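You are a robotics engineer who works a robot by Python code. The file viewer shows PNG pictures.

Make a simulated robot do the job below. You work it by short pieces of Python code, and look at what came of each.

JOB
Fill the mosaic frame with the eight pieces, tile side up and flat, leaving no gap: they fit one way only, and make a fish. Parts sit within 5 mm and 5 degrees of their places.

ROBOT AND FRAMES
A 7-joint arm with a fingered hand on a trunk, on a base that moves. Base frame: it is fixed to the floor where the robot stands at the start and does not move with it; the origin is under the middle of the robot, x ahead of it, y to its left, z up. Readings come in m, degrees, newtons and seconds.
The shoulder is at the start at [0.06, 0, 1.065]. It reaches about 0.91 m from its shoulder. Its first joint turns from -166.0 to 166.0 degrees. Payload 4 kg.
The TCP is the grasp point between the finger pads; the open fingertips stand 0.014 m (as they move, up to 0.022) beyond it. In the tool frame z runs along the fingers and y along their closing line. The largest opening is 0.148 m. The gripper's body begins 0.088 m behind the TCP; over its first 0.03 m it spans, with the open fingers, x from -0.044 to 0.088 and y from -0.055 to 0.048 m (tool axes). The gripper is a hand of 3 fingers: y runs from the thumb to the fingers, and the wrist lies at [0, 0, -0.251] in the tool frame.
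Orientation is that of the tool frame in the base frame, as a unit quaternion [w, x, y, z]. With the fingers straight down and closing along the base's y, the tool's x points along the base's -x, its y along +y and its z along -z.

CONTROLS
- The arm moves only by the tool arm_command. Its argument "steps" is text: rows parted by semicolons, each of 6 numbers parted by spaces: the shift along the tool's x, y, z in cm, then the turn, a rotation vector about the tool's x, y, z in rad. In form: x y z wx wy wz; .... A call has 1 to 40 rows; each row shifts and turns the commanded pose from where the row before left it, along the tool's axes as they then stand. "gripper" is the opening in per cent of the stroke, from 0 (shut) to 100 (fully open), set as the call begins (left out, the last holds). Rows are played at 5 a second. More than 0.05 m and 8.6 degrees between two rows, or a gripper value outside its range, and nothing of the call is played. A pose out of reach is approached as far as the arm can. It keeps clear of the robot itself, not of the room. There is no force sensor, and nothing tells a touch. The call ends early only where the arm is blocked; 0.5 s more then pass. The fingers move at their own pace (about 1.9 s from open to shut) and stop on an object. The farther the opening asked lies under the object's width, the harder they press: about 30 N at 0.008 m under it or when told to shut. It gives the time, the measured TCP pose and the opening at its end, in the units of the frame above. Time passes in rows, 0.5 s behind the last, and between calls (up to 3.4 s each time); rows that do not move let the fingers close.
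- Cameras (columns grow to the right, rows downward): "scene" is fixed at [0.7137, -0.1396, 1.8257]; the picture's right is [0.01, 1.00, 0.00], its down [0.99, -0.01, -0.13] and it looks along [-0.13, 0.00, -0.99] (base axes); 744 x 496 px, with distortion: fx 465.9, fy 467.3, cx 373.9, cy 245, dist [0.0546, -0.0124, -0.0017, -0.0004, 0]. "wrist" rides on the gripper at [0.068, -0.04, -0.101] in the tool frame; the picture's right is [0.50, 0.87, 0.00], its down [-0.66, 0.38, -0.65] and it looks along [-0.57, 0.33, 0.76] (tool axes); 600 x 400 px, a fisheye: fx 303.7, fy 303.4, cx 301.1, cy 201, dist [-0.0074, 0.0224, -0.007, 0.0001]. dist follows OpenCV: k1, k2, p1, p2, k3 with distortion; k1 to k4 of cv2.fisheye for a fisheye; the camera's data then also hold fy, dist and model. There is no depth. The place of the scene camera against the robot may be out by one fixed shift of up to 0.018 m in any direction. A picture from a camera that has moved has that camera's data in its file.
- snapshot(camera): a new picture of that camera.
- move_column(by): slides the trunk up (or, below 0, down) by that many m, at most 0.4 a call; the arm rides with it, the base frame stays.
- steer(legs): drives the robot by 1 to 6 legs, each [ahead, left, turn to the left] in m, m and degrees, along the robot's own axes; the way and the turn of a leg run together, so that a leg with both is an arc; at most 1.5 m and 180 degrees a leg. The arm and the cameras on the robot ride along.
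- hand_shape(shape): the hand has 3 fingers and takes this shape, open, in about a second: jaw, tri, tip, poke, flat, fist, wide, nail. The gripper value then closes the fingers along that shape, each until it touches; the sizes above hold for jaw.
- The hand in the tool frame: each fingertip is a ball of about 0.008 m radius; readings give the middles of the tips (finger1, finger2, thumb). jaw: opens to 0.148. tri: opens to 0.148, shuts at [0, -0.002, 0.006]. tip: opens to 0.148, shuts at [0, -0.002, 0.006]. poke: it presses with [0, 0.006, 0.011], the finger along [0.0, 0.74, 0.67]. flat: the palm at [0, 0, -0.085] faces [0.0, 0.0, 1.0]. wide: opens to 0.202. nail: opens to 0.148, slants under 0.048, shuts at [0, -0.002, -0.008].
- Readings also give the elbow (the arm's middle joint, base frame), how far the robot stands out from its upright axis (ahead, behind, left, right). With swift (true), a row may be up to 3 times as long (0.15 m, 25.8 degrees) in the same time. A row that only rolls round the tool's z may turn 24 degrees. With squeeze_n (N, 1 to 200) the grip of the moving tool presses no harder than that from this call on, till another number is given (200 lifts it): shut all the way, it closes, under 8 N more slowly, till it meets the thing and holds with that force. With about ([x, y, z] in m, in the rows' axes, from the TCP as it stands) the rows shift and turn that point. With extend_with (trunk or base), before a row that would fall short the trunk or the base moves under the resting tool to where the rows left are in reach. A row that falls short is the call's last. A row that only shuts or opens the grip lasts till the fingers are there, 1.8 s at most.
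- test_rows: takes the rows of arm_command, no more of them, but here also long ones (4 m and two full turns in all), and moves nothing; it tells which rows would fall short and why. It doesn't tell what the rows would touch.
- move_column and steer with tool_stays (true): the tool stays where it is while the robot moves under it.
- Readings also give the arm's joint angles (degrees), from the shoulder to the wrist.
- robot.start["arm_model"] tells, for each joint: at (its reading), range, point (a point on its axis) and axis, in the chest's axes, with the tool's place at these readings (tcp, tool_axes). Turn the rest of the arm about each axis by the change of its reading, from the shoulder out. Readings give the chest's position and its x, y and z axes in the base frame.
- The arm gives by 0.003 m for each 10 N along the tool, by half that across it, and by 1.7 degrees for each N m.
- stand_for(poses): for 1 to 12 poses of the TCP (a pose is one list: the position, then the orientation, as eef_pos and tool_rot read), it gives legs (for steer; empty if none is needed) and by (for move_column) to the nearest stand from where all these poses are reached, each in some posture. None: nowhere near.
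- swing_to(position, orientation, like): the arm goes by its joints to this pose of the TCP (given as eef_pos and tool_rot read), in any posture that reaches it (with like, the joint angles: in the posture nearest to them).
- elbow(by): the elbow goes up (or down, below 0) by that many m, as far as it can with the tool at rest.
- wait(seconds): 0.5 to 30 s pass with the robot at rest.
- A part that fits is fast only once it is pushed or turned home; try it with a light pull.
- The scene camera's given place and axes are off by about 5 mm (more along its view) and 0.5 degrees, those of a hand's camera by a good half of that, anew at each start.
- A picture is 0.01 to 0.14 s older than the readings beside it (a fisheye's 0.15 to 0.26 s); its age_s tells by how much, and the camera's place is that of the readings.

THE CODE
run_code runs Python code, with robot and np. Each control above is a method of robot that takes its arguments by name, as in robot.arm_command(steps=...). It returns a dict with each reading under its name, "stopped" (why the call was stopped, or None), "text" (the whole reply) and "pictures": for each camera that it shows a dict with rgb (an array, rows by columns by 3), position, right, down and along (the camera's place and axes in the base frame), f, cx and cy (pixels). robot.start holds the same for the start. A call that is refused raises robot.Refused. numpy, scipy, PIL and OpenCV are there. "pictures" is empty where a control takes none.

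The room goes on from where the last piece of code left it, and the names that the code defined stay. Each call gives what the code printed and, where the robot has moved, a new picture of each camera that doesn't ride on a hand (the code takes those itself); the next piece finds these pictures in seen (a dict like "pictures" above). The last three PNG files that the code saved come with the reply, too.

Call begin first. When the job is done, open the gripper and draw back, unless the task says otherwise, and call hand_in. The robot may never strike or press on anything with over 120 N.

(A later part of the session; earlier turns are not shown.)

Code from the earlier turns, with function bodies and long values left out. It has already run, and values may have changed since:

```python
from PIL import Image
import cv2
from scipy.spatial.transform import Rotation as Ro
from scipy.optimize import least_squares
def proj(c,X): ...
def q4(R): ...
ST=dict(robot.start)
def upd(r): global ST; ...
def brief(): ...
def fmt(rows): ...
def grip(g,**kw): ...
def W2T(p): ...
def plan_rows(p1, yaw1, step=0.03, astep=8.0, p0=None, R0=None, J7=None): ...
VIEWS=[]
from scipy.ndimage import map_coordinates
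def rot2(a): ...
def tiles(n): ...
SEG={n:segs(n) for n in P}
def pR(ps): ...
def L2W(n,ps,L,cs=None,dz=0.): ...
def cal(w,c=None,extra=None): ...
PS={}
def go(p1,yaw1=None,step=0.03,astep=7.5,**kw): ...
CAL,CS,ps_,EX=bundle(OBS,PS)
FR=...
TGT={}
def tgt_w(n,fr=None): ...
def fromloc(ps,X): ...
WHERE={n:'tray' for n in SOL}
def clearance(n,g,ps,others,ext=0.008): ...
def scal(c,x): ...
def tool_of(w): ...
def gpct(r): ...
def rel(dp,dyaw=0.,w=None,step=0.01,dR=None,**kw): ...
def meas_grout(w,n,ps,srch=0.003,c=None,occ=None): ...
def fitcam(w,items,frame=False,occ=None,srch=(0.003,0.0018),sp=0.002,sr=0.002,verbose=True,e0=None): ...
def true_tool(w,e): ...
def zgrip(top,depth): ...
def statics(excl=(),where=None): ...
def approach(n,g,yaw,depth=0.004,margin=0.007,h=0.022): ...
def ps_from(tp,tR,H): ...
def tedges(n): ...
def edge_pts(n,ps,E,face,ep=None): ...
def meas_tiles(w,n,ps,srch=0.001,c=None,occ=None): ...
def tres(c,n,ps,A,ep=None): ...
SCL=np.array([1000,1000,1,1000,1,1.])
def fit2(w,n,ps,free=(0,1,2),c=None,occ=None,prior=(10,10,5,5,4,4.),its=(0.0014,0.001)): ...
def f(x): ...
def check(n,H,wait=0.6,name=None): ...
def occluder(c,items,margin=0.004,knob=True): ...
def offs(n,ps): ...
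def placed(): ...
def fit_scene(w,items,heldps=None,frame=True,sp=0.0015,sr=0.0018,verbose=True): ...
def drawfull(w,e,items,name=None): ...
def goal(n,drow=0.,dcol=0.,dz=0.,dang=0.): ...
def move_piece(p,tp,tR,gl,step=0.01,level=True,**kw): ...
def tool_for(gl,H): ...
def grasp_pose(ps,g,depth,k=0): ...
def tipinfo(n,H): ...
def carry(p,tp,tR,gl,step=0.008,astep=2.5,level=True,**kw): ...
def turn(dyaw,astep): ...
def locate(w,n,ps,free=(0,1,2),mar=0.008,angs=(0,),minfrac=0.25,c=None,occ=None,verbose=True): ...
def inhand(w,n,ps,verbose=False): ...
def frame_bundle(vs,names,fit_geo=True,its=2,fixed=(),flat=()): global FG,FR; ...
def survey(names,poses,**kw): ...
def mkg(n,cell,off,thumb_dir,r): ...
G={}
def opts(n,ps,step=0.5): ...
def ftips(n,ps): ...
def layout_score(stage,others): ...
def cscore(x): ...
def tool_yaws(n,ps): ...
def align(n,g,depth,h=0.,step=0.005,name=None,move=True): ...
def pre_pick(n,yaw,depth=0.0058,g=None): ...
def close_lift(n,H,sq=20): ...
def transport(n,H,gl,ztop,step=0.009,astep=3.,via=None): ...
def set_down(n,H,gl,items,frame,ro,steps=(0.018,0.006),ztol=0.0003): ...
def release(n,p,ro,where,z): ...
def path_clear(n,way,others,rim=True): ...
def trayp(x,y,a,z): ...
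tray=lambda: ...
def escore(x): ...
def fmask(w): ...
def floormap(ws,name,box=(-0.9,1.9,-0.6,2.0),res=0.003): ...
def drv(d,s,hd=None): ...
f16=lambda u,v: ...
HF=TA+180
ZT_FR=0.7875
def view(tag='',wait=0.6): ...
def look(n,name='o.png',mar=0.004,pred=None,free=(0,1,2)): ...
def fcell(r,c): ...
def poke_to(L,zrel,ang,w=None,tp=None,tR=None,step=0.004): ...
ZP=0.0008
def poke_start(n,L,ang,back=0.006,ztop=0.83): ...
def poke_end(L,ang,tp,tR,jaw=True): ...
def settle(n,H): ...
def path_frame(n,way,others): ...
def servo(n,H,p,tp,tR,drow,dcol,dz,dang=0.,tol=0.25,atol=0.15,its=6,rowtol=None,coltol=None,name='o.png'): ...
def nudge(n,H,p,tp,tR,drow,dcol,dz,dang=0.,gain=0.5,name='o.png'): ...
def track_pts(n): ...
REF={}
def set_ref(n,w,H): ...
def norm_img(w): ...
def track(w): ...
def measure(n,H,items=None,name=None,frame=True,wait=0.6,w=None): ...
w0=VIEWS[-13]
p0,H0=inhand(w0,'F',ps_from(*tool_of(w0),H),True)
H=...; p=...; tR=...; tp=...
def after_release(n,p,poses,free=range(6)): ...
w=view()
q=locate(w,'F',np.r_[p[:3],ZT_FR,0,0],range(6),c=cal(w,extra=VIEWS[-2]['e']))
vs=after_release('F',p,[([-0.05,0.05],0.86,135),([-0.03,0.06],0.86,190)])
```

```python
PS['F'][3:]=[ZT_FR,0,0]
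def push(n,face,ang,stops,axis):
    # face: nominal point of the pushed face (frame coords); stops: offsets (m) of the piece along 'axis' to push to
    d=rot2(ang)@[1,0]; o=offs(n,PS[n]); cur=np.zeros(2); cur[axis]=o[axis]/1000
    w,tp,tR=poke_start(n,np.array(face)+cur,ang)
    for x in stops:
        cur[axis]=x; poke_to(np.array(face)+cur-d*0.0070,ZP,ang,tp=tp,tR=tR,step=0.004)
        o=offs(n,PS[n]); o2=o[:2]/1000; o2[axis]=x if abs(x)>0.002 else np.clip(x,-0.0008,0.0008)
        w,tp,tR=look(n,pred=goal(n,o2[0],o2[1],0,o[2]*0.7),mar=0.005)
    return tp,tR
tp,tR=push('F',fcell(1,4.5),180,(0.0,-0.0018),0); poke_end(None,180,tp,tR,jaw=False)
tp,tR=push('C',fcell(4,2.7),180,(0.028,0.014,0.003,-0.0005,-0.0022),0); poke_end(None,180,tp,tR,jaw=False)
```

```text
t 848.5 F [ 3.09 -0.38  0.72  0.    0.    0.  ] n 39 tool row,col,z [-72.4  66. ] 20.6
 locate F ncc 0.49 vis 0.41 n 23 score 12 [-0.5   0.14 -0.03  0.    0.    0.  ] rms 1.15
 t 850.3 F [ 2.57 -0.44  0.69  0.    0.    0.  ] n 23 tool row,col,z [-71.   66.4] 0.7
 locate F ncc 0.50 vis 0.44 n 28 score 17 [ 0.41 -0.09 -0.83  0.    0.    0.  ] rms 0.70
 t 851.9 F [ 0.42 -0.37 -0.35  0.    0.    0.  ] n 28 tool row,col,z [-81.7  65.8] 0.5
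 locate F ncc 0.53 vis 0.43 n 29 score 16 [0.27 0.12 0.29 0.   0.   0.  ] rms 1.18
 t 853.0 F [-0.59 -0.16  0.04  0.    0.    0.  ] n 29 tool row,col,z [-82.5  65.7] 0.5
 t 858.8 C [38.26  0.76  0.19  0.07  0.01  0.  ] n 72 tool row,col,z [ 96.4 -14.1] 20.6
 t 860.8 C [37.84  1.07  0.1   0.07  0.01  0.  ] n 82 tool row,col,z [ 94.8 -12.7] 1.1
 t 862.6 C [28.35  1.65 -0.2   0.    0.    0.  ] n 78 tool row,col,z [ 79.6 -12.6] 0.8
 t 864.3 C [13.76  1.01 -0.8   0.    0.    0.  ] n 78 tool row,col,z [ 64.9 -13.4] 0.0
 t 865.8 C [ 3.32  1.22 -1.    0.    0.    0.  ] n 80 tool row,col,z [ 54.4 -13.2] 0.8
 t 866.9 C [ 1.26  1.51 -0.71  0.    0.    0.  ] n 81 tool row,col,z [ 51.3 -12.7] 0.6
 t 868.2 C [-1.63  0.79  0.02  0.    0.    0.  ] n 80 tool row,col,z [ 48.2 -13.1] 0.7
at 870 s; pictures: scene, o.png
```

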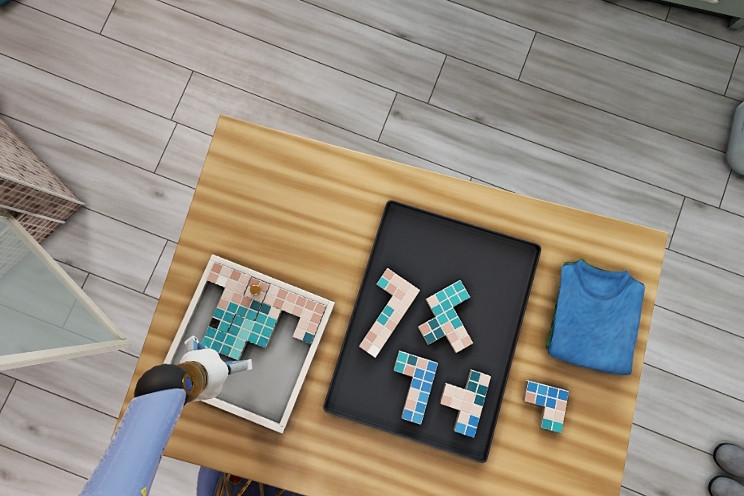

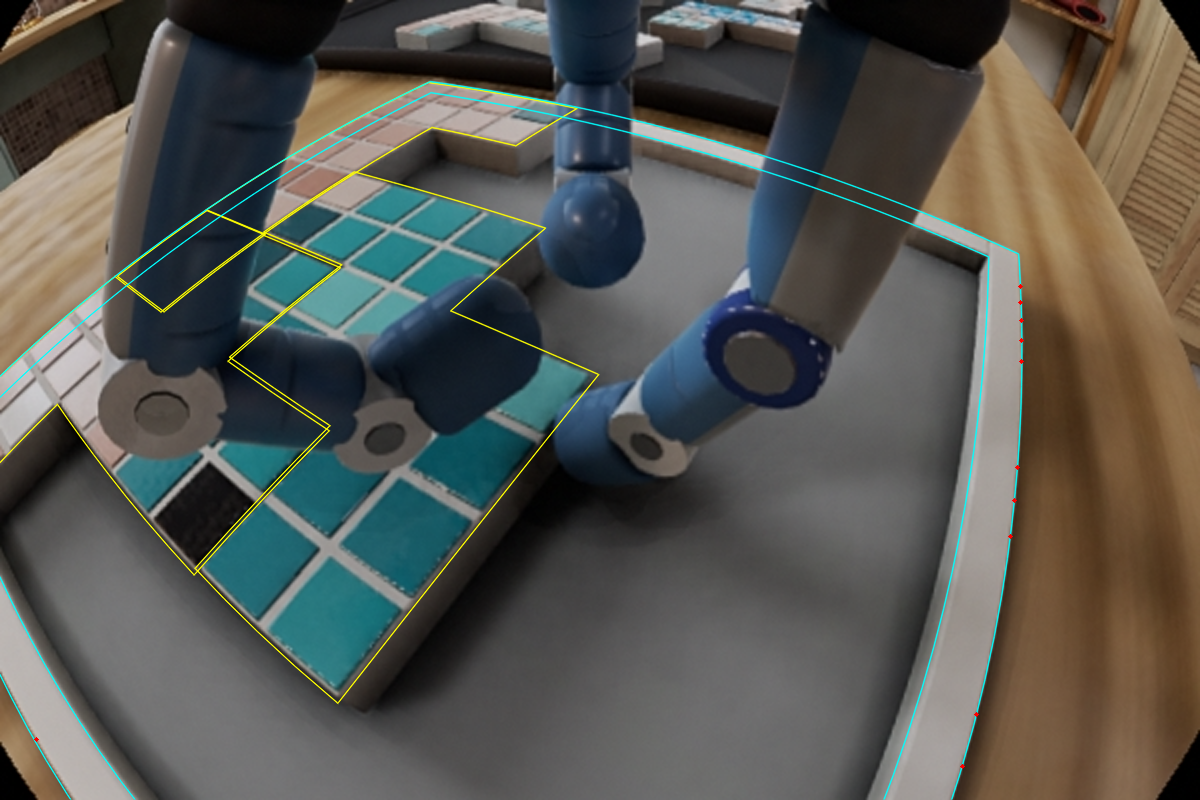

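```python
tp,tR=push('C',fcell(2.6,4),270,(-0.0004,),1); poke_end(None,270,tp,tR)
def resurvey(poses=None,free=()):
    vs=[]
    for L,z,yw in poses or [([0.0,0.03],0.86,175),([0.02,0.0],0.87,128),([0.0,-0.03],0.86,80)]:
        go([*fromloc(FR,L),z],yw,gripper=100); w=view(); v=len(VIEWS)-1; EX[v]=fit_scene(w,placed(),verbose=False); vs.append(v)
    names=list(placed()); frame_bundle(vs,names,fit_geo=False,flat=[n for n in names if n!='#' and n not in free],fixed=('#',),its=3)
    drawfull(VIEWS[vs[1]],EX[vs[1]],placed(),'o.png'); return vs
vs=resurvey()
print(tool_yaws('B',PS['B']),tool_yaws('B',tgt_w('B')),W2T(PS['B']))
```

```text
locate C ncc 0.53 vis 0.29 n 16 score 11 [-0.3  -0.24 -0.05  0.    0.    0.  ] rms 1.14
 t 875.2 C [-1.82  0.45 -0.03  0.    0.    0.  ] n 16 tool row,col,z [-16.6  57.6] 20.1
 locate C ncc 0.44 vis 0.25 n 16 score 12 [ 0.24  0.14 -0.05  0.    0.    0.  ] rms 0.88
 t 877.1 C [-1.66  0.66 -0.09  0.    0.    0.  ] n 16 tool row,col,z [-18.3  58.6] 0.1
 locate C ncc 0.40 vis 0.26 n 19 score 16 [0.28 0.31 0.32 0.   0.   0.  ] rms 0.68
 t 878.7 C [-1.52 -0.01  0.26  0.    0.    0.  ] n 19 tool row,col,z [-17.4  50.3] 1.0
FR [  0.7952  -0.401  -21.7647] {'hi': 0.1324, 'ho': 0.1458, 'zw': 0.7815} rms 0.72 [40, 28, 42]
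  C n 424 off [-1.63 -0.1  -0.08  0.02 -0.01  0.  ]
  D n 242 off [-0.63 -0.45  0.06  0.02 -0.    0.01]
  F n 165 off [-0.91  0.06 -0.31 -0.03 -0.   -0.02]
  # n 25 off [ 0.41  0.06  0.15  0.01 -0.   -0.  ]
[np.float64(-151.75642175305074), np.float64(-31.756421753050745), np.float64(88.24357824694926)] [np.float64(-21.764676830483495), np.float64(98.2353231695165), np.float64(-141.7646768304835)] [0.31196112 0.23295038]
at 888 s; pictures: scene, o.png
```

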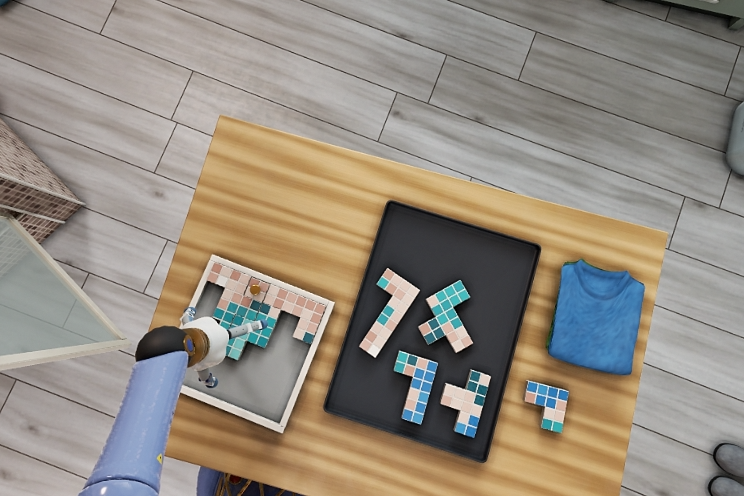

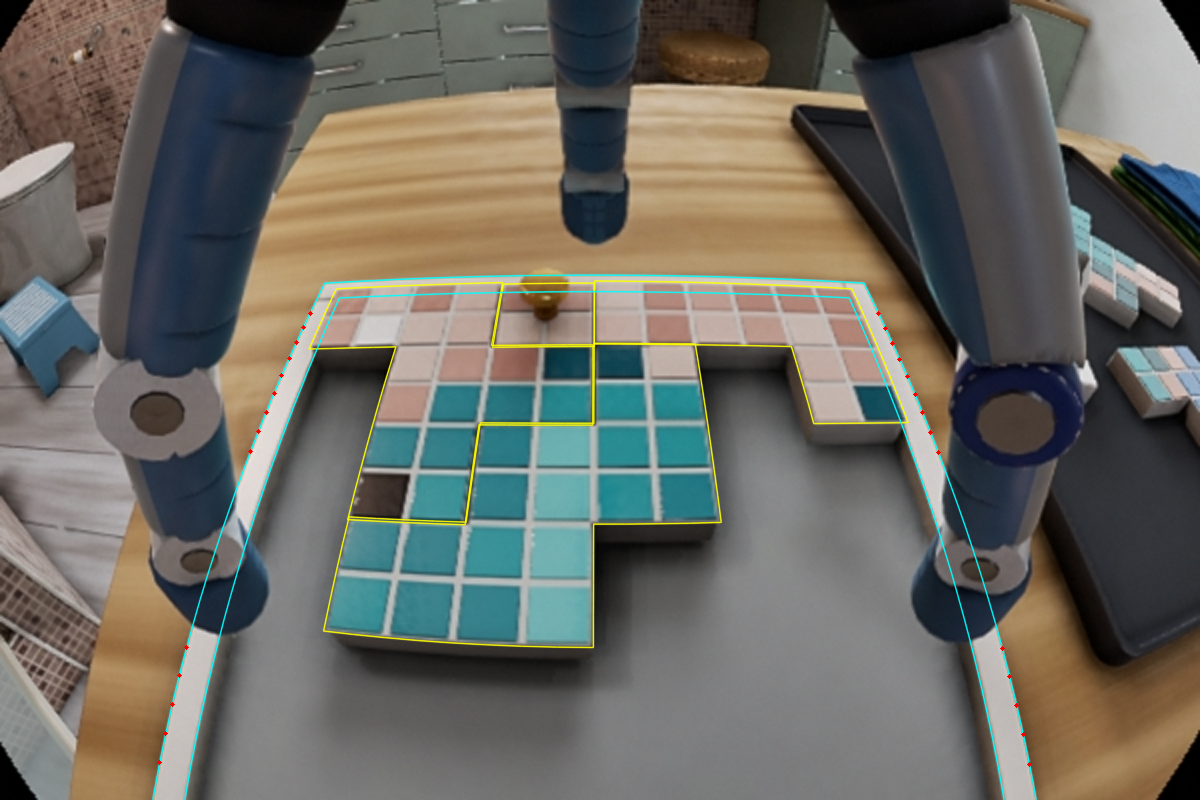

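```python
print(TGT); print({n:tiles(n) if callable(tiles) else None for n in 'BAGEH'})
```

```text
{'D': array([-0.0748, -0.066 , 90.    ]), 'F': array([-0.099,  0.077,  0.   ]), 'A': array([  0.0132,  -0.1012, 270.    ]), 'C': array([ -0.0132,  -0.0132, 180.    ]), 'B': array([ -0.0132,   0.066 , 180.    ]), 'H': array([0.066, 0.099, 0.   ]), 'G': array([  0.099,  -0.055, 270.   ]), 'E': array([  0.09533333,   0.03666667, 180.        ]), '#': array([-0.11 , -0.022,  0.   ])}
{'B': {(4, 3), (3, 1), (0, 2), (0, 5), (2, 2), (1, 3), (4, 2), (3, 0), (3, 3), (5, 3), (1, 2), (0, 4), (2, 1), (1, 5), (3, 2), (5, 2), (0, 3), (2, 0), (1, 4), (2, 3)}, 'A': {(3, 4), (3, 1), (3, 7), (2, 2), (1, 6), (2, 5), (3, 0), (3, 3), (3, 6), (0, 7), (2, 4), (2, 1), (2, 7), (3, 2), (3, 5), (2, 0), (0, 6), (2, 3), (1, 7), (2, 6)}, 'G': {(0, 1), (1, 2), (0, 0), (4, 3), (1, 1), (0, 3), (5, 3), (4, 2), (2, 3), (0, 2), (3, 3), (2, 2), (1, 0), (3, 2), (1, 3), (5, 2)}, 'E': {(0, 1), (1, 2), (0, 0), (1, 1), (0, 3), (2, 3), (0, 2), (3, 3), (2, 2), (1, 0), (3, 2), (1, 3)}, 'H': {(1, 2), (2, 1), (4, 3), (3, 1), (0, 3), (2, 0), (4, 2), (3, 0), (2, 3), (0, 2), (3, 3), (2, 2), (5, 3), (3, 2), (1, 3), (5, 2)}}
at 888 s; pictures: none, as the robot has not moved
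```

```python
r=robot.snapshot(camera='scene'); im=r['pictures']['scene']['rgb']
Image.fromarray(im).resize((1488,992),Image.LANCZOS).save('s.png')
brief()
for n in 'BAGHE': print(n,np.round(W2T(PS[n][:2]),3),np.round(tool_yaws(n,PS[n]),1),np.round(tool_yaws(n,tgt_w(n)),1), 'grip pt T',np.round(W2T(fromloc(PS[n],G[n]['c'])),3), 'tgt T',np.round(W2T(fromloc(tgt_w(n),G[n]['c'])),3))
```

```text
t 888.2 p [ 0.7843 -0.4287  0.8603] yaw 79.86 z-axis [ 0.  0. -1.] open 0.1479 J [-2.3, 48.7, 17.5, 94.9, -20.8, 39.6, 24.5] base [1.3408, -0.451, 164.0] chest [1.3418, -0.4539, 1.1431]
B [0.312 0.233] [-151.8  -31.8   88.2] [ -21.8   98.2 -141.8] grip pt T [0.325 0.232] tgt T [ 0.462 -0.095]
A [0.33  0.108] [  10.2  130.2 -109.8] [-156.8  -36.8   83.2] grip pt T [0.286 0.129] tgt T [ 0.526 -0.286]
G [0.465 0.202] [ 27.5 147.5 -92.5] [-66.8  53.2 173.2] grip pt T [0.436 0.21 ] tgt T [ 0.578 -0.211]
H [0.473 0.318] [163.8 -76.2  43.8] [158.2 -81.8  38.2] grip pt T [0.473 0.318] tgt T [ 0.552 -0.081]
E [0.431 0.484] [ 30.9 150.9 -89.1] [-156.8  -36.8   83.2] grip pt T [0.42  0.495] tgt T [ 0.584 -0.159]
at 888 s; pictures: s.png
```

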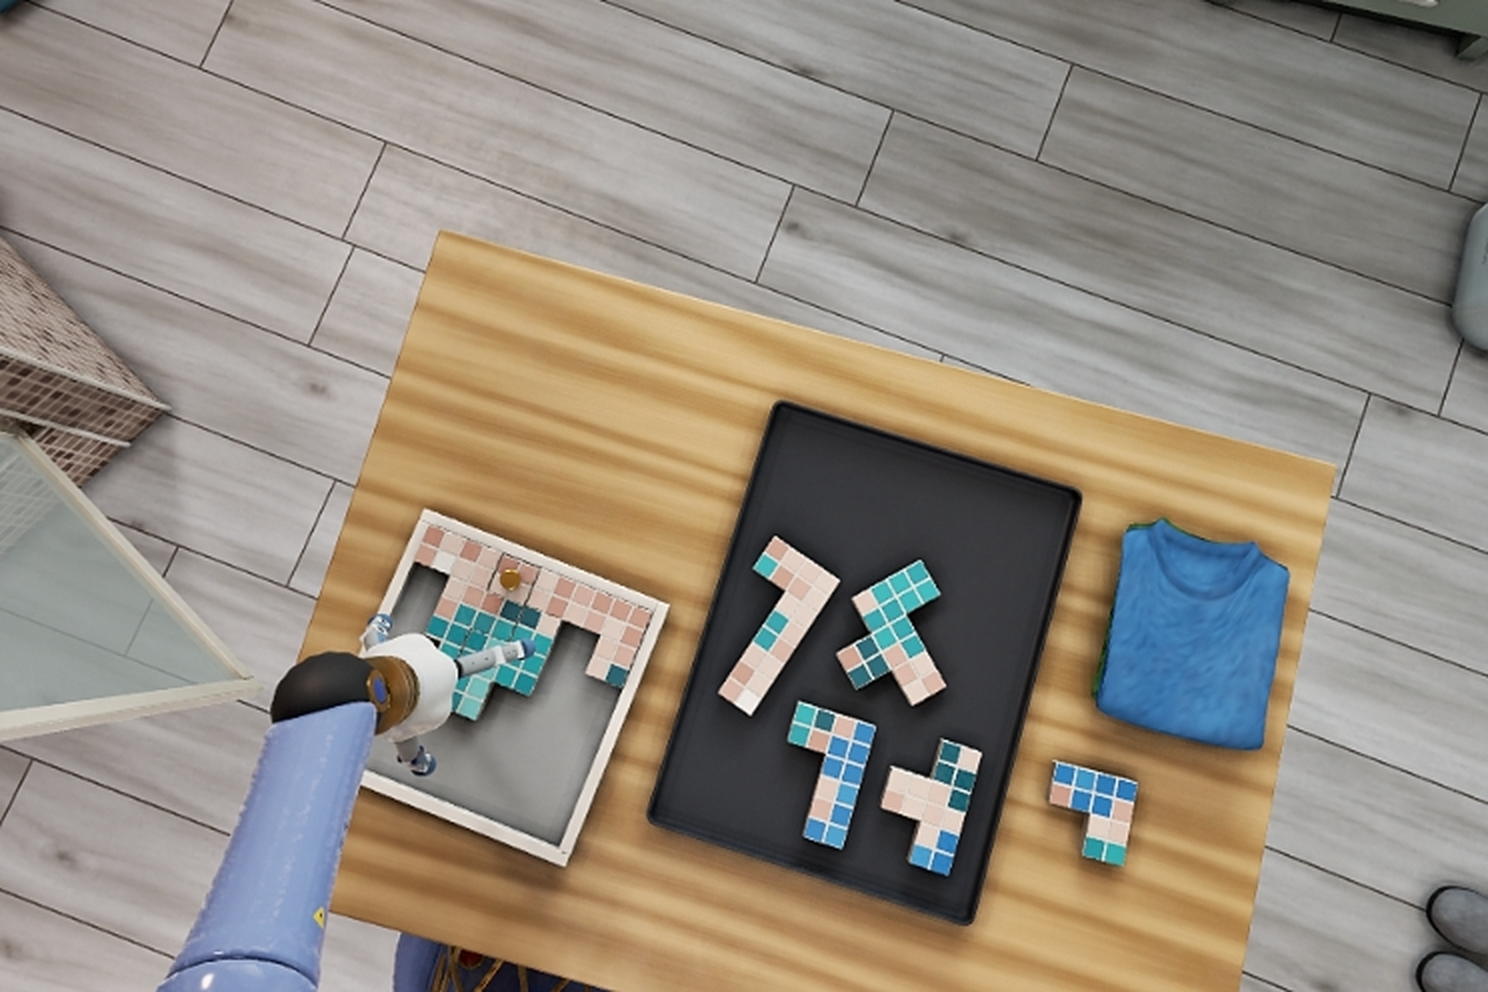

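```python
rel([0,0,0.04],step=0.02)
drv(1.005,0.14,HF); brief()
n='B'; c=fromloc(PS[n],G[n]['c'])
rows=plan_rows([*c,0.87],-31.8)
print(robot.test_rows(steps=fmt(rows))['text'][:600])
cA=fromloc(PS['A'],G['A']['c'])
for yw in (10.2,130.2):
    print(robot.test_rows(steps=fmt(plan_rows([*cA,0.79],yw,step=0.05,astep=8)))['text'][:600])
```

```text
base [1.3904, -0.2456, 164.2] table coords [1.007 0.136]
t 890.9 p [ 0.8331 -0.2178  0.9015] yaw 79.77 z-axis [ 0.  0. -1.] open 0.1479 J [-1.3, 44.1, 18.9, 95.2, -19.0, 43.9, 23.2] base [1.3904, -0.2456, 164.2] chest [1.3893, -0.242, 1.1431]
every row is in reach
fingertips at the last pose, as now bent (base frame): [[0.719, 0.102, 0.865], [0.84, 0.027, 0.865], [0.715, -0.04, 0.865]]
would fall short: row 9 (row 9: the arm is stretched; short by 0.006 m and 2.0 degrees; the last pose is in reach with the trunk moved by -0.05 m; with extend_with the robot looks for a place from which the rows are in reach)
fingertips at the last pose, as now bent (base frame): [[0.615, -0.031, 0.784], [0.755, -0.006, 0.784], [0.707, -0.139, 0.784]]
would fall short: row 7 (row 7: the arm is stretched; short by 0.006 m and 1.0 degrees; the last pose is in reach with the trunk moved by -0.05 m; with extend_with the robot looks for a place from which the rows are in reach)
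fingertips at the last pose, as now bent (base frame): [[0.707, -0.139, 0.784], [0.615, -0.031, 0.785], [0.755, -0.006, 0.785]]
at 891 s; pictures: scene
```

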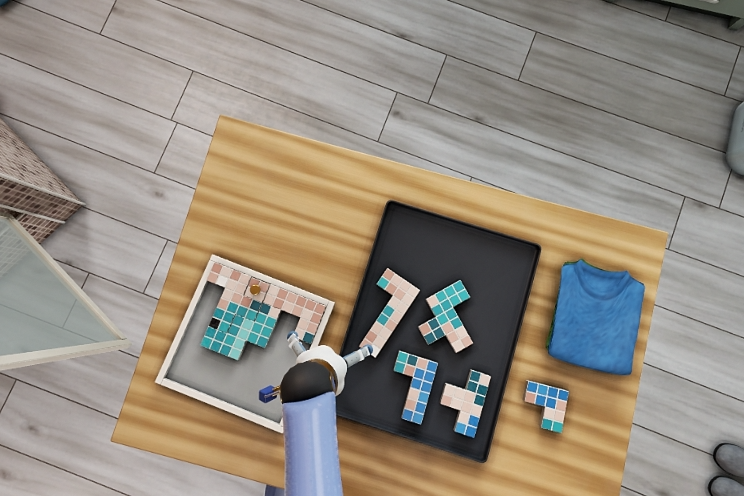

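```python
upd(robot.move_column(by=-0.05,tool_stays=True)); brief()
REF.clear()
n='B'; print(clearance(n,G[n],PS[n],statics()))
H=pre_pick('B',-31.8,0.0056); brief()
```

```text
t 892.4 p [ 0.8323 -0.2178  0.9037] yaw 79.77 z-axis [ 0.  0. -1.] open 0.1479 J [-0.1, 39.0, 20.6, 94.3, -17.0, 49.7, 21.6] base [1.3902, -0.2461, 164.2] chest [1.3903, -0.2443, 1.0936]
0.04308247262599671
 locate B ncc 0.73 vis 0.95 n 123 score 93 [-0.16 -0.23  0.1   1.1   0.    0.  ] rms 0.74
  corr [ 1.6  1.  -8. ] [-0.41  0.38  0.18]
 locate B ncc 0.70 vis 0.95 n 120 score 89 [-1.28  0.31  0.13  0.12  0.    0.  ] rms 0.78
  corr [-0.1 -0.1 -0.3] [ 0.12 -0.21 -0.31]
 locate B ncc 0.70 vis 0.95 n 122 score 90 [-1.28  0.34  0.13  0.13  0.    0.  ] rms 0.80
  corr [ -0.1  -0.1 -17.3] [ 0.12 -0.2  -0.3 ]
 locate B ncc 0.80 vis 0.95 n 124 score 95 [-0.17  0.66  0.11  1.09  0.    0.  ] rms 0.84
  corr [ 0.5 -0.1  0. ] [ 0.03 -0.22  0.17]
[[0.0396, 0.0215, 0.0061], [-0.0391, 0.0227, 0.006], [0.0002, -0.045, 0.0054]]
t 901.6 p [0.7598 0.0305 0.7833] yaw -31.8 z-axis [-0.001 -0.004 -1.   ] open 0.0741 J [5.6, 71.5, -6.7, 49.3, 7.6, 59.4, 94.2] base [1.3902, -0.2461, 164.2] chest [1.3903, -0.2442, 1.0935]
at 902 s; pictures: scene, o.png
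```

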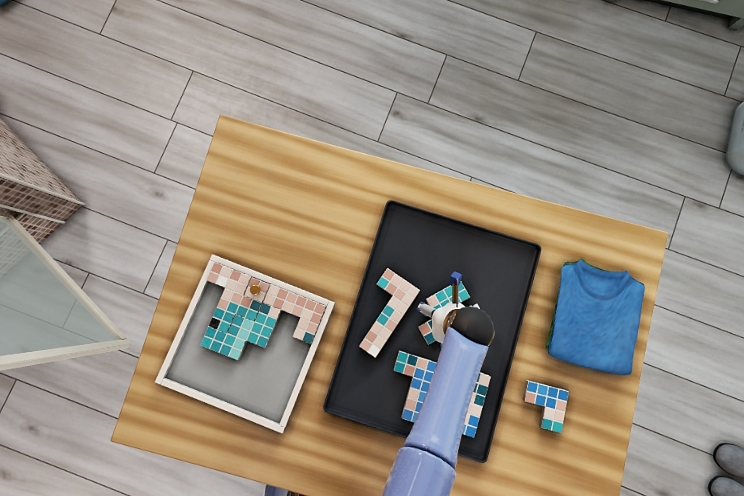

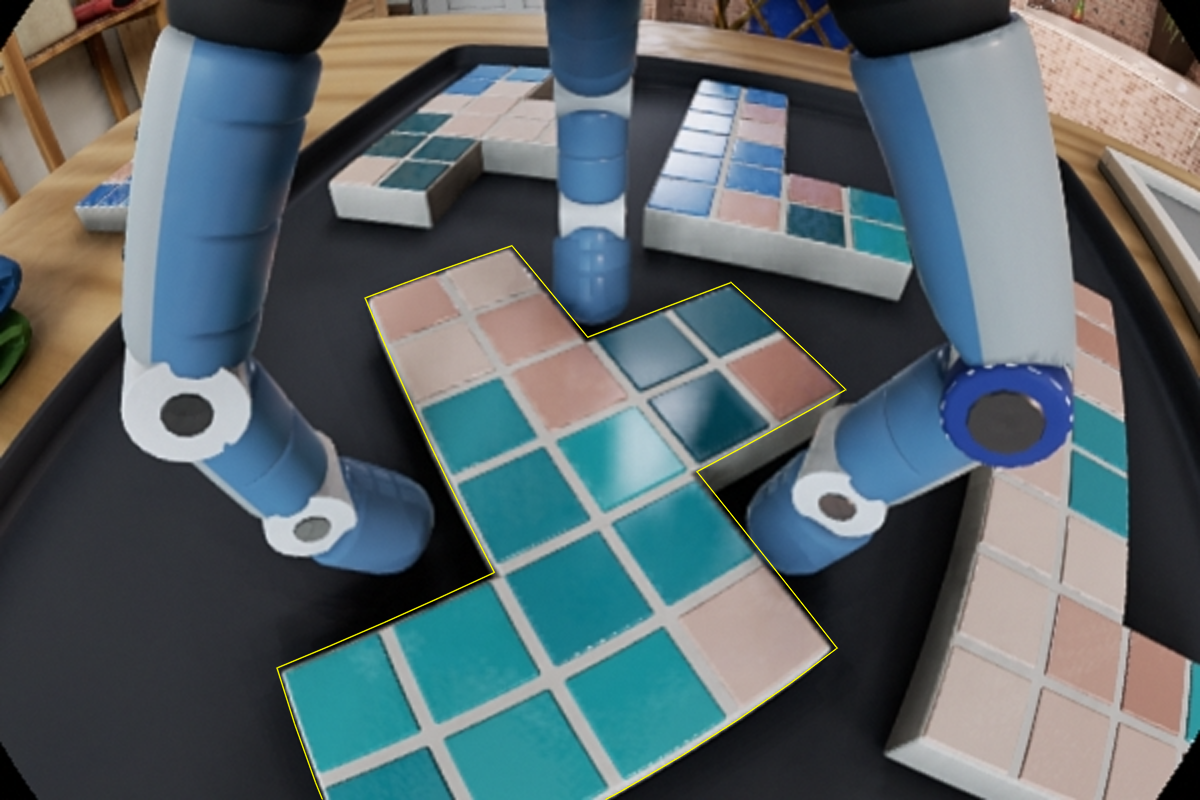

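```python
H,w,p=close_lift('B',H)
```

```text
t 905.1 in hand [13.9 -1.1 -2. ] slip [ 1.2   1.34 -1.18] [-0.    0.24 -1.11] tilt [-0.21  0.14] z 0.7860 open 0.0526
  tips: cells [[1.47, 2.08], [2.12, 0.86], [0.9, 0.89]] under top [6.8 6.7 6.7] from face [4.1 5.9 5. ] r [36.8 32.7 29.8]
 t 906.8 in hand [14.1 -1.3 -2. ] slip [ 0.26 -0.23  0.06] [-0.13 -0.12  0.73] tilt [-0.16 -0.01] z 0.7882 open 0.0526
 t 910.8 in hand [14.  -0.8 -2. ] slip [-0.17  0.51  0.01] [ 0.13  0.24 -0.29] tilt [-0.16  0.26] z 0.7882 open 0.0524
 t 914.8 in hand [14.  -0.8 -2. ] slip [-0.01  0.01 -0.01] [-0.03 -0.01  0.04] tilt [-0.18  0.24] z 0.7882 open 0.0525
  tips: cells [[1.47, 2.11], [2.09, 0.91], [0.89, 0.9]] under top [7.2 6.4 6.5] from face [5.6 4.7 5.3] r [38.6 30.7 30. ]
at 915 s; pictures: scene, o.png
```

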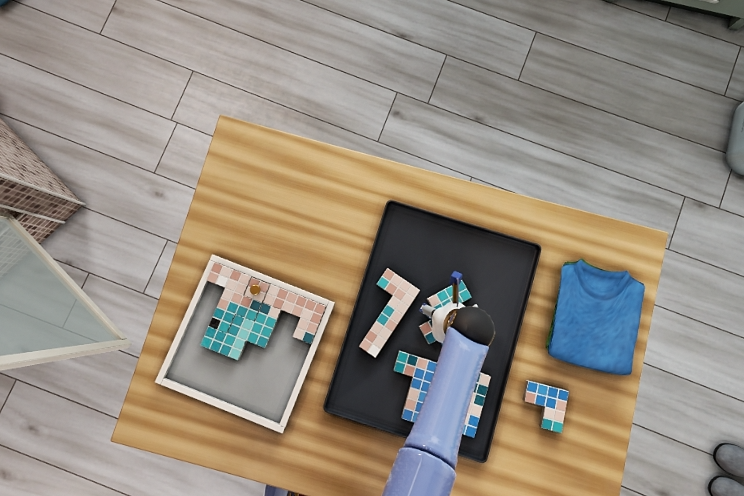

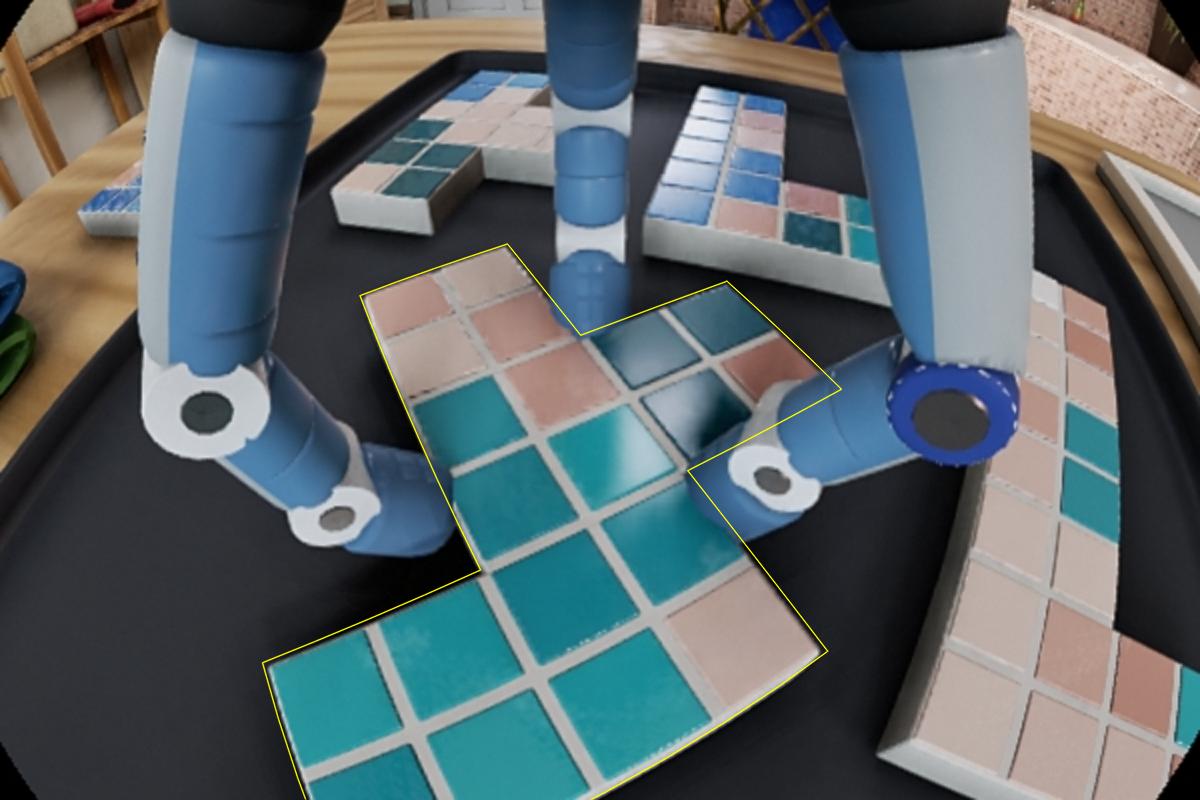

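```python
H,w,p=settle('B',H); H,w,p=check('B',H,wait=2); set_ref('B',w,H)
glB=goal('B',0.040,-0.0001)
transport('B',H,glB,0.814)
H,w,p,tp,tR=measure('B',H,name='o.png')
```

```text
t 917.5 in hand [14.2 -0.5 -1.9] slip [0.2  0.24 0.1 ] [0.13 0.16 0.55] tilt [-0.15  0.44] z 0.7881 open 0.052
 t 919.5 in hand [14.  -0.4 -1.9] slip [-0.13  0.18 -0.04] [ 0.    0.1  -0.38] tilt [-0.2   0.54] z 0.7881 open 0.052
 rows 44 turn 130.3
t 931.1 p [ 0.8432 -0.3372  0.8122] yaw 98.6 z-axis [-0.     0.003 -1.   ] open 0.0515 J [-12.8, 49.4, 22.3, 94.9, -26.5, 41.0, 23.8] base [1.3902, -0.2461, 164.2] chest [1.3885, -0.2432, 1.0927]
 scene {'C': 66, 'D': 42, 'F': 19} frame 7 e [-0.5  0.8  0.1  0.6  0.8  0.3] rms 0.72 sd [0.15 0.12 0.1 ]
 t 931.7 B off [42.84 -0.87  0.29 25.73  0.13  0.08] slip [ 0.26 -0.35  0.08] [ 0.04 -0.36  0.18] ncc 0.81
at 932 s; pictures: scene, o.png
```

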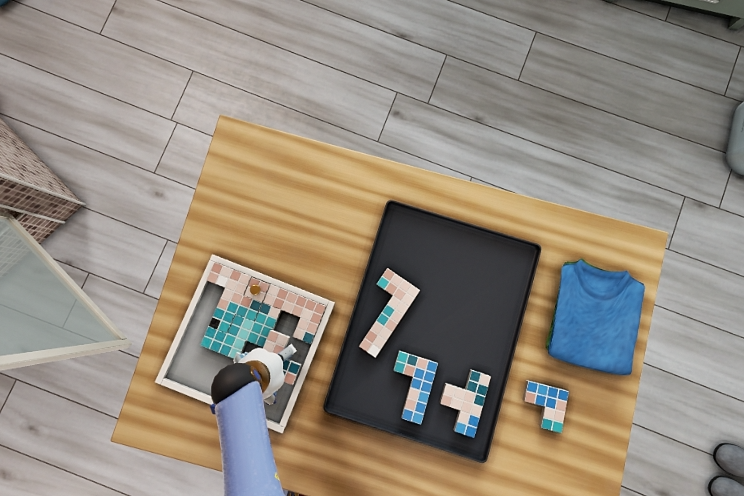

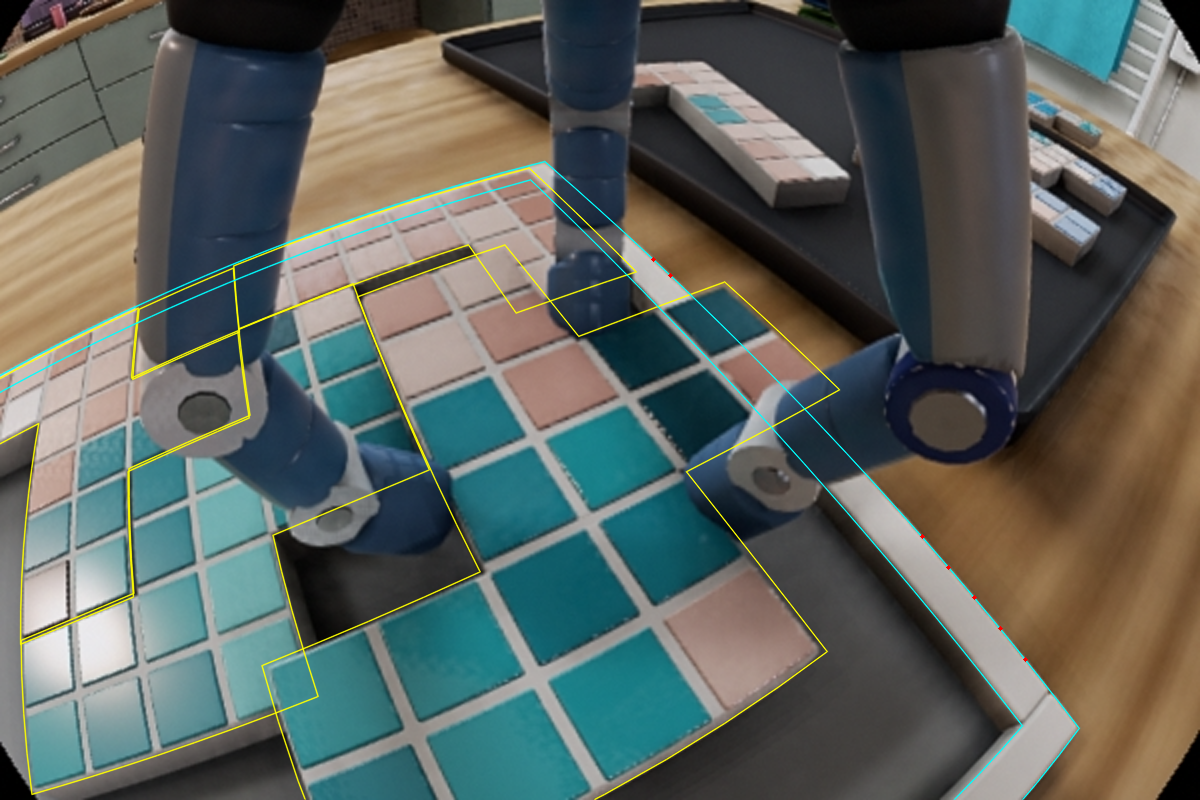

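```python
H,p,tp,tR=servo('B',H,p,tp,tR,0.040,-0.00015,0.0175,0.0,rowtol=1.5,coltol=0.35,atol=0.3,its=4)
```

```text
scene {'C': 57, 'D': 37, 'F': 10} frame 8 e [-1.3 -0.4  0.5 -1.7 -0.7 -0.7] rms 0.77 sd [0.16 0.12 0.1 ]
 t 933.7 B off [40.01 -0.49  0.29 17.28  0.22  0.01] slip [ 0.    0.01 -0.01] [0.   0.03 0.01] ncc 0.82
at 934 s; pictures: scene, o.png
```

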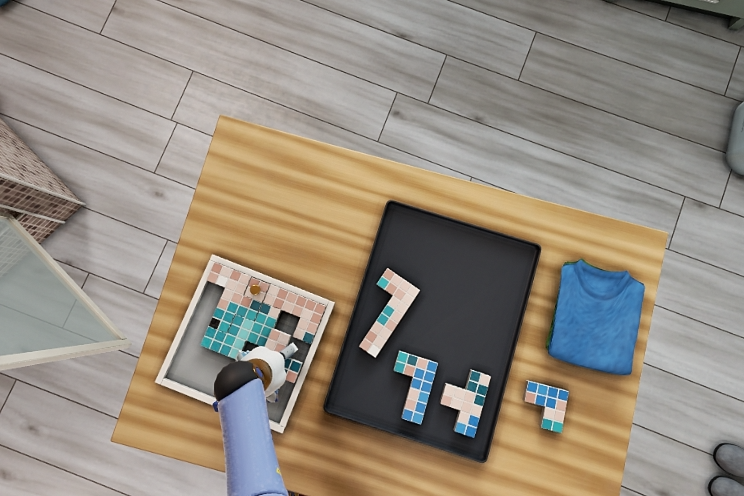

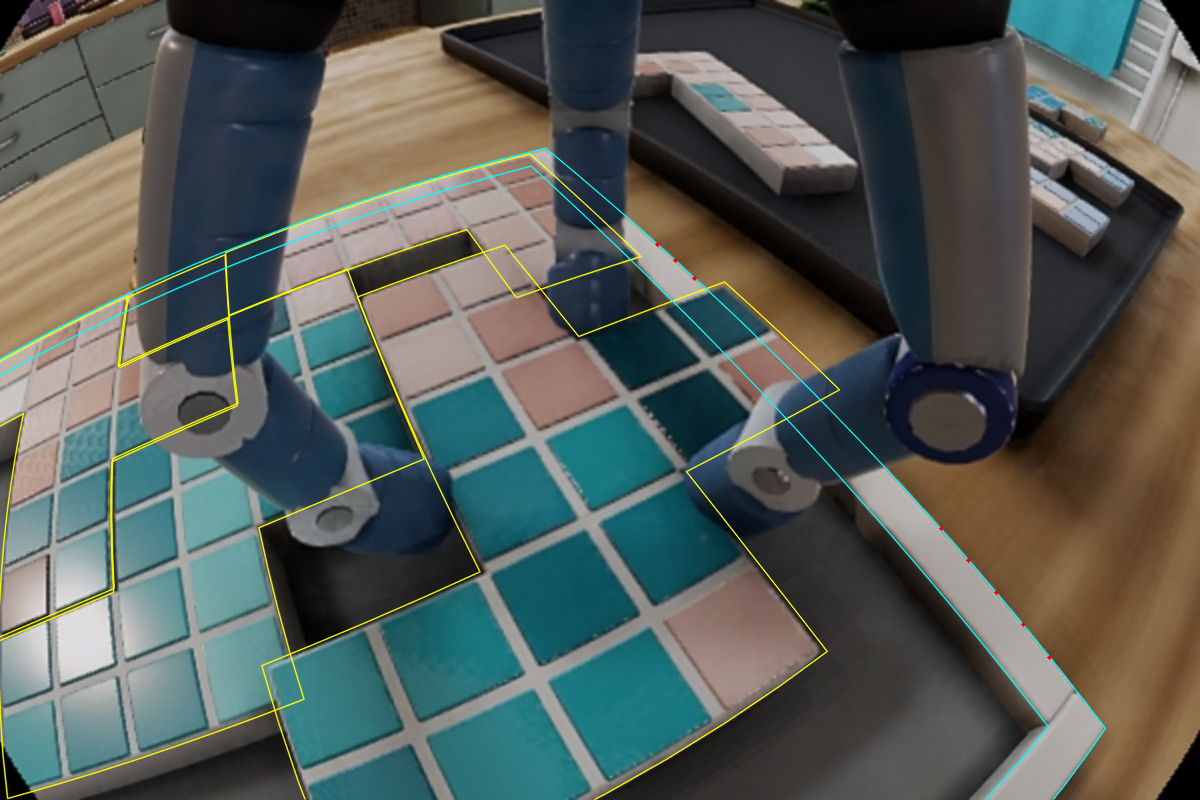

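```python
def lower(n,H,p,tp,tR,drow,dcol,dzs,dang=0.,gain=0.6):
    for dz in dzs:
        H0=H; H,p,tp,tR=nudge(n,H,p,tp,tR,drow,dcol,dz,dang,gain=gain)
        o=offs(n,p)
        if np.degrees((H0[1].inv()*H[1]).magnitude())>0.8 or np.linalg.norm(H0[0]-H[0])>0.0007 or abs(o[3]-dz*1000)>1.3:
            print('contact? stop'); break
    return H,p,tp,tR
H,p,tp,tR=lower('B',H,p,tp,tR,0.040,-0.00015,(0.0115,0.006,0.0005))
```

```text
scene {'C': 56, 'D': 30, 'F': 16} frame 8 e [ 0.4 -1.1 -0.5 -2.3  0.1 -2.5] rms 0.81 sd [0.17 0.11 0.09]
 t 935.3 B off [39.85 -0.25 -0.2  11.9   0.21 -0.28] slip [ 0.03 -0.03 -0.05] [-0.02  0.29 -0.  ] ncc 0.82
 scene {'C': 50, 'D': 26, 'F': 19} frame 9 e [ 0.3 -0.4 -0.5 -1.8 -2.   0.6] rms 0.82 sd [0.18 0.11 0.1 ]
 t 936.8 B off [40.36 -0.48 -0.24  6.4   0.3  -0.18] slip [-0.02  0.02  0.05] [-0.01 -0.14  0.01] ncc 0.82
 scene {'C': 50, 'D': 25, 'F': 24, '#': 2} frame 13 e [-0.5  0.  -0.9 -1.1 -2.  -1.5] rms 0.97 sd [0.16 0.11 0.1 ]
 t 938.4 B off [40.   -0.6  -0.25  0.16  0.22  0.02] slip [-0.02  0.01  0.  ] [ 0.1  -0.16 -0.01] ncc 0.82
at 938 s; pictures: scene, o.png
```

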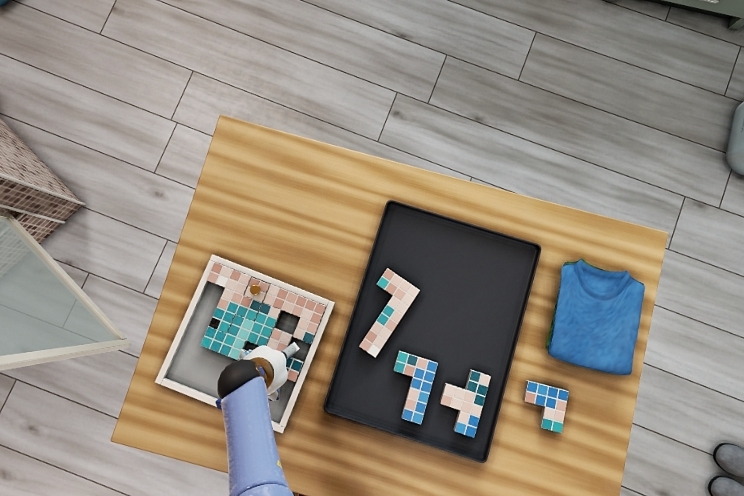

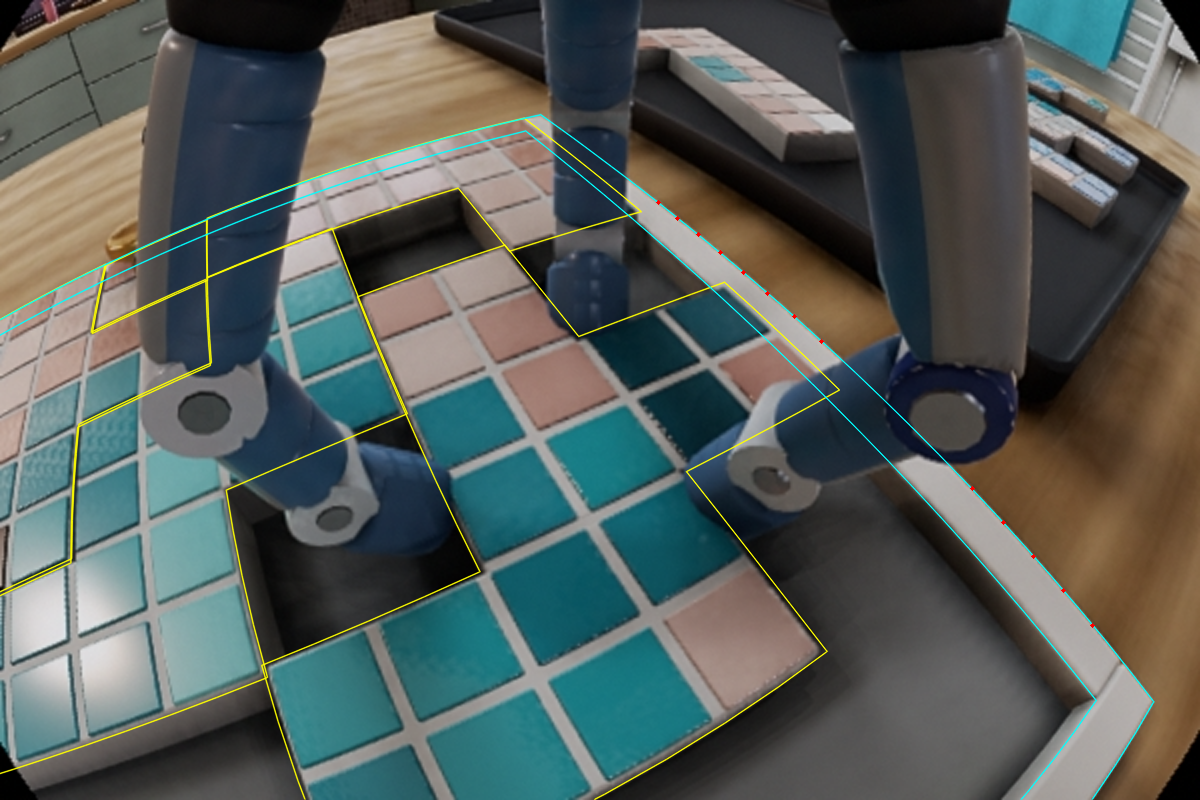

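```python
release('B',p,0.044,'frame',ZT_FR); REF.clear()
tp,tR=push('B',fcell(4,4.5),180,[0.025,0.008,0.001],0)
```

```text
t 947.9 B [39.62 -0.83 -0.14  0.    0.    0.  ] n 58 tool row,col,z [97.2 65.3] 20.6
 t 949.8 B [39.64 -0.8  -0.13  0.    0.    0.  ] n 66 tool row,col,z [97.5 65.5] 0.4
 t 952.0 B [25.97 -0.67  0.35  0.    0.    0.  ] n 65 tool row,col,z [76.5 66.2] -0.0
 t 954.1 B [ 8.1  -0.53  0.58  0.    0.    0.  ] n 63 tool row,col,z [59.2 66.3] 1.5
 t 955.5 B [ 1.05 -0.65  0.26  0.    0.    0.  ] n 67 tool row,col,z [51.7 65.8] 0.3
at 956 s; pictures: scene, o.png
```

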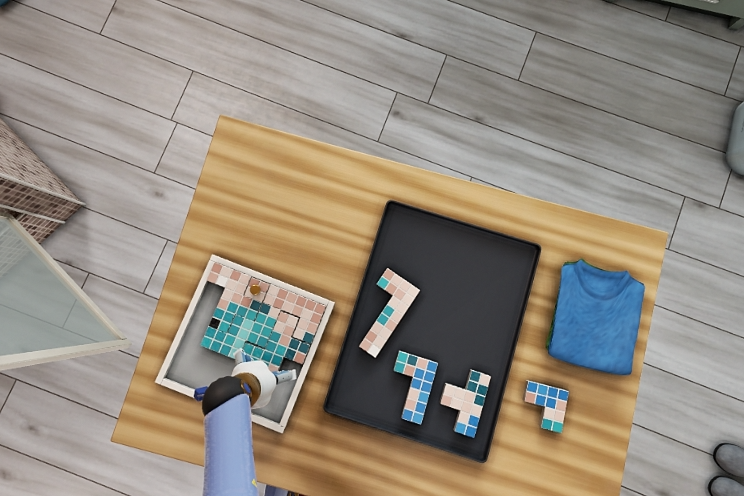

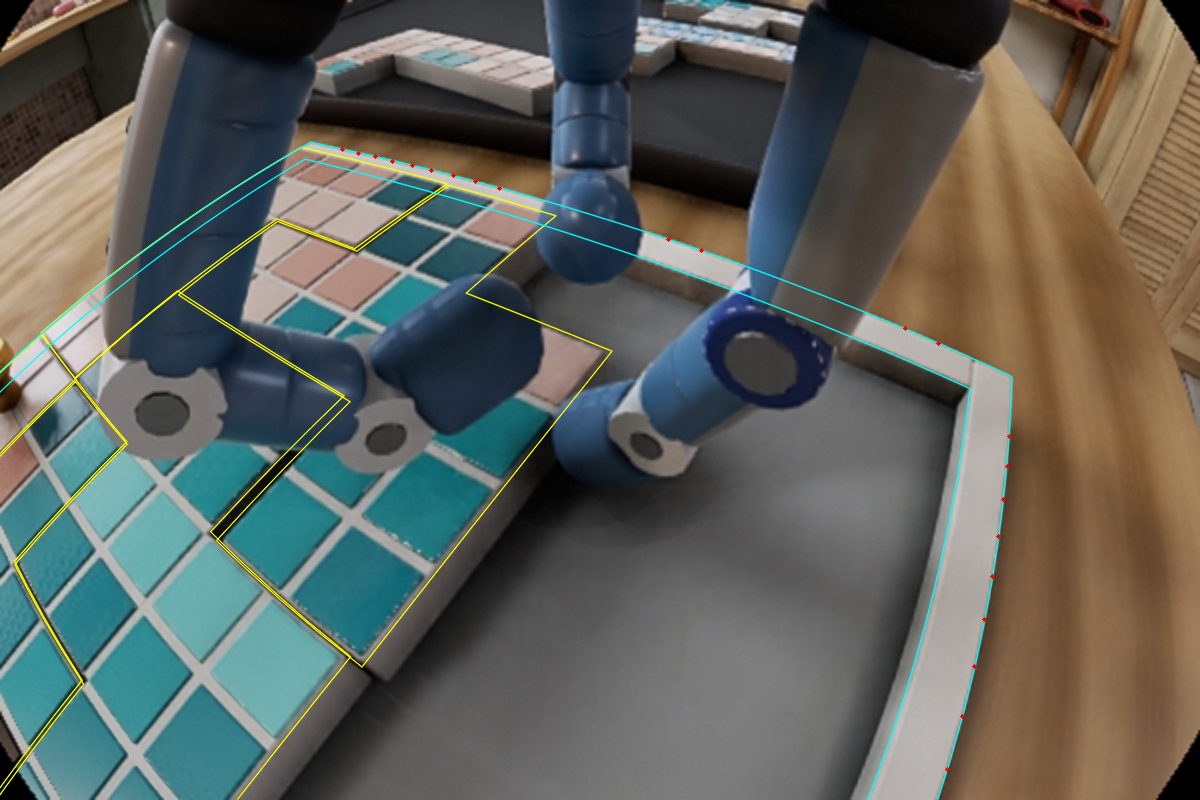

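```python
poke_to(fcell(4,4.5)+[-0.0018+0.0070,0],ZP,180,tp=tp,tR=tR,step=0.002)
w,tp,tR=look('B',pred=goal('B',-0.0017,-0.0006,0,0.1))
poke_end(None,180,tp,tR,jaw=True)
vs=resurvey()
for n in placed(): print(n,offs(n,PS[n]))
```

```text
t 957.0 B [-1.36 -0.52  0.38  0.    0.    0.  ] n 62 tool row,col,z [49.5 66.2] 1.2
FR [  0.7952  -0.401  -21.7629] {'hi': 0.1324, 'ho': 0.1458, 'zw': 0.7815} rms 0.79 [41, 28, 41]
  B n 406 off [-1.25 -0.38  0.25  0.01 -0.01 -0.01]
  C n 430 off [-1.61 -0.23 -0.06 -0.02  0.    0.01]
  D n 250 off [-0.61 -0.51  0.08  0.01  0.    0.01]
  F n 155 off [-0.78  0.08 -0.19 -0.01 -0.01 -0.01]
  # n 19 off [ 0.38  0.07  0.15  0.01 -0.   -0.  ]
B [-1.25 -0.38  0.25  0.01 -0.01 -0.01]
C [-1.61 -0.23 -0.06 -0.02  0.    0.01]
D [-0.61 -0.51  0.08  0.01  0.    0.01]
F [-0.78  0.08 -0.19 -0.01 -0.01 -0.01]
# [ 0.38  0.07  0.15  0.01 -0.   -0.  ]
at 970 s; pictures: scene, o.png
```

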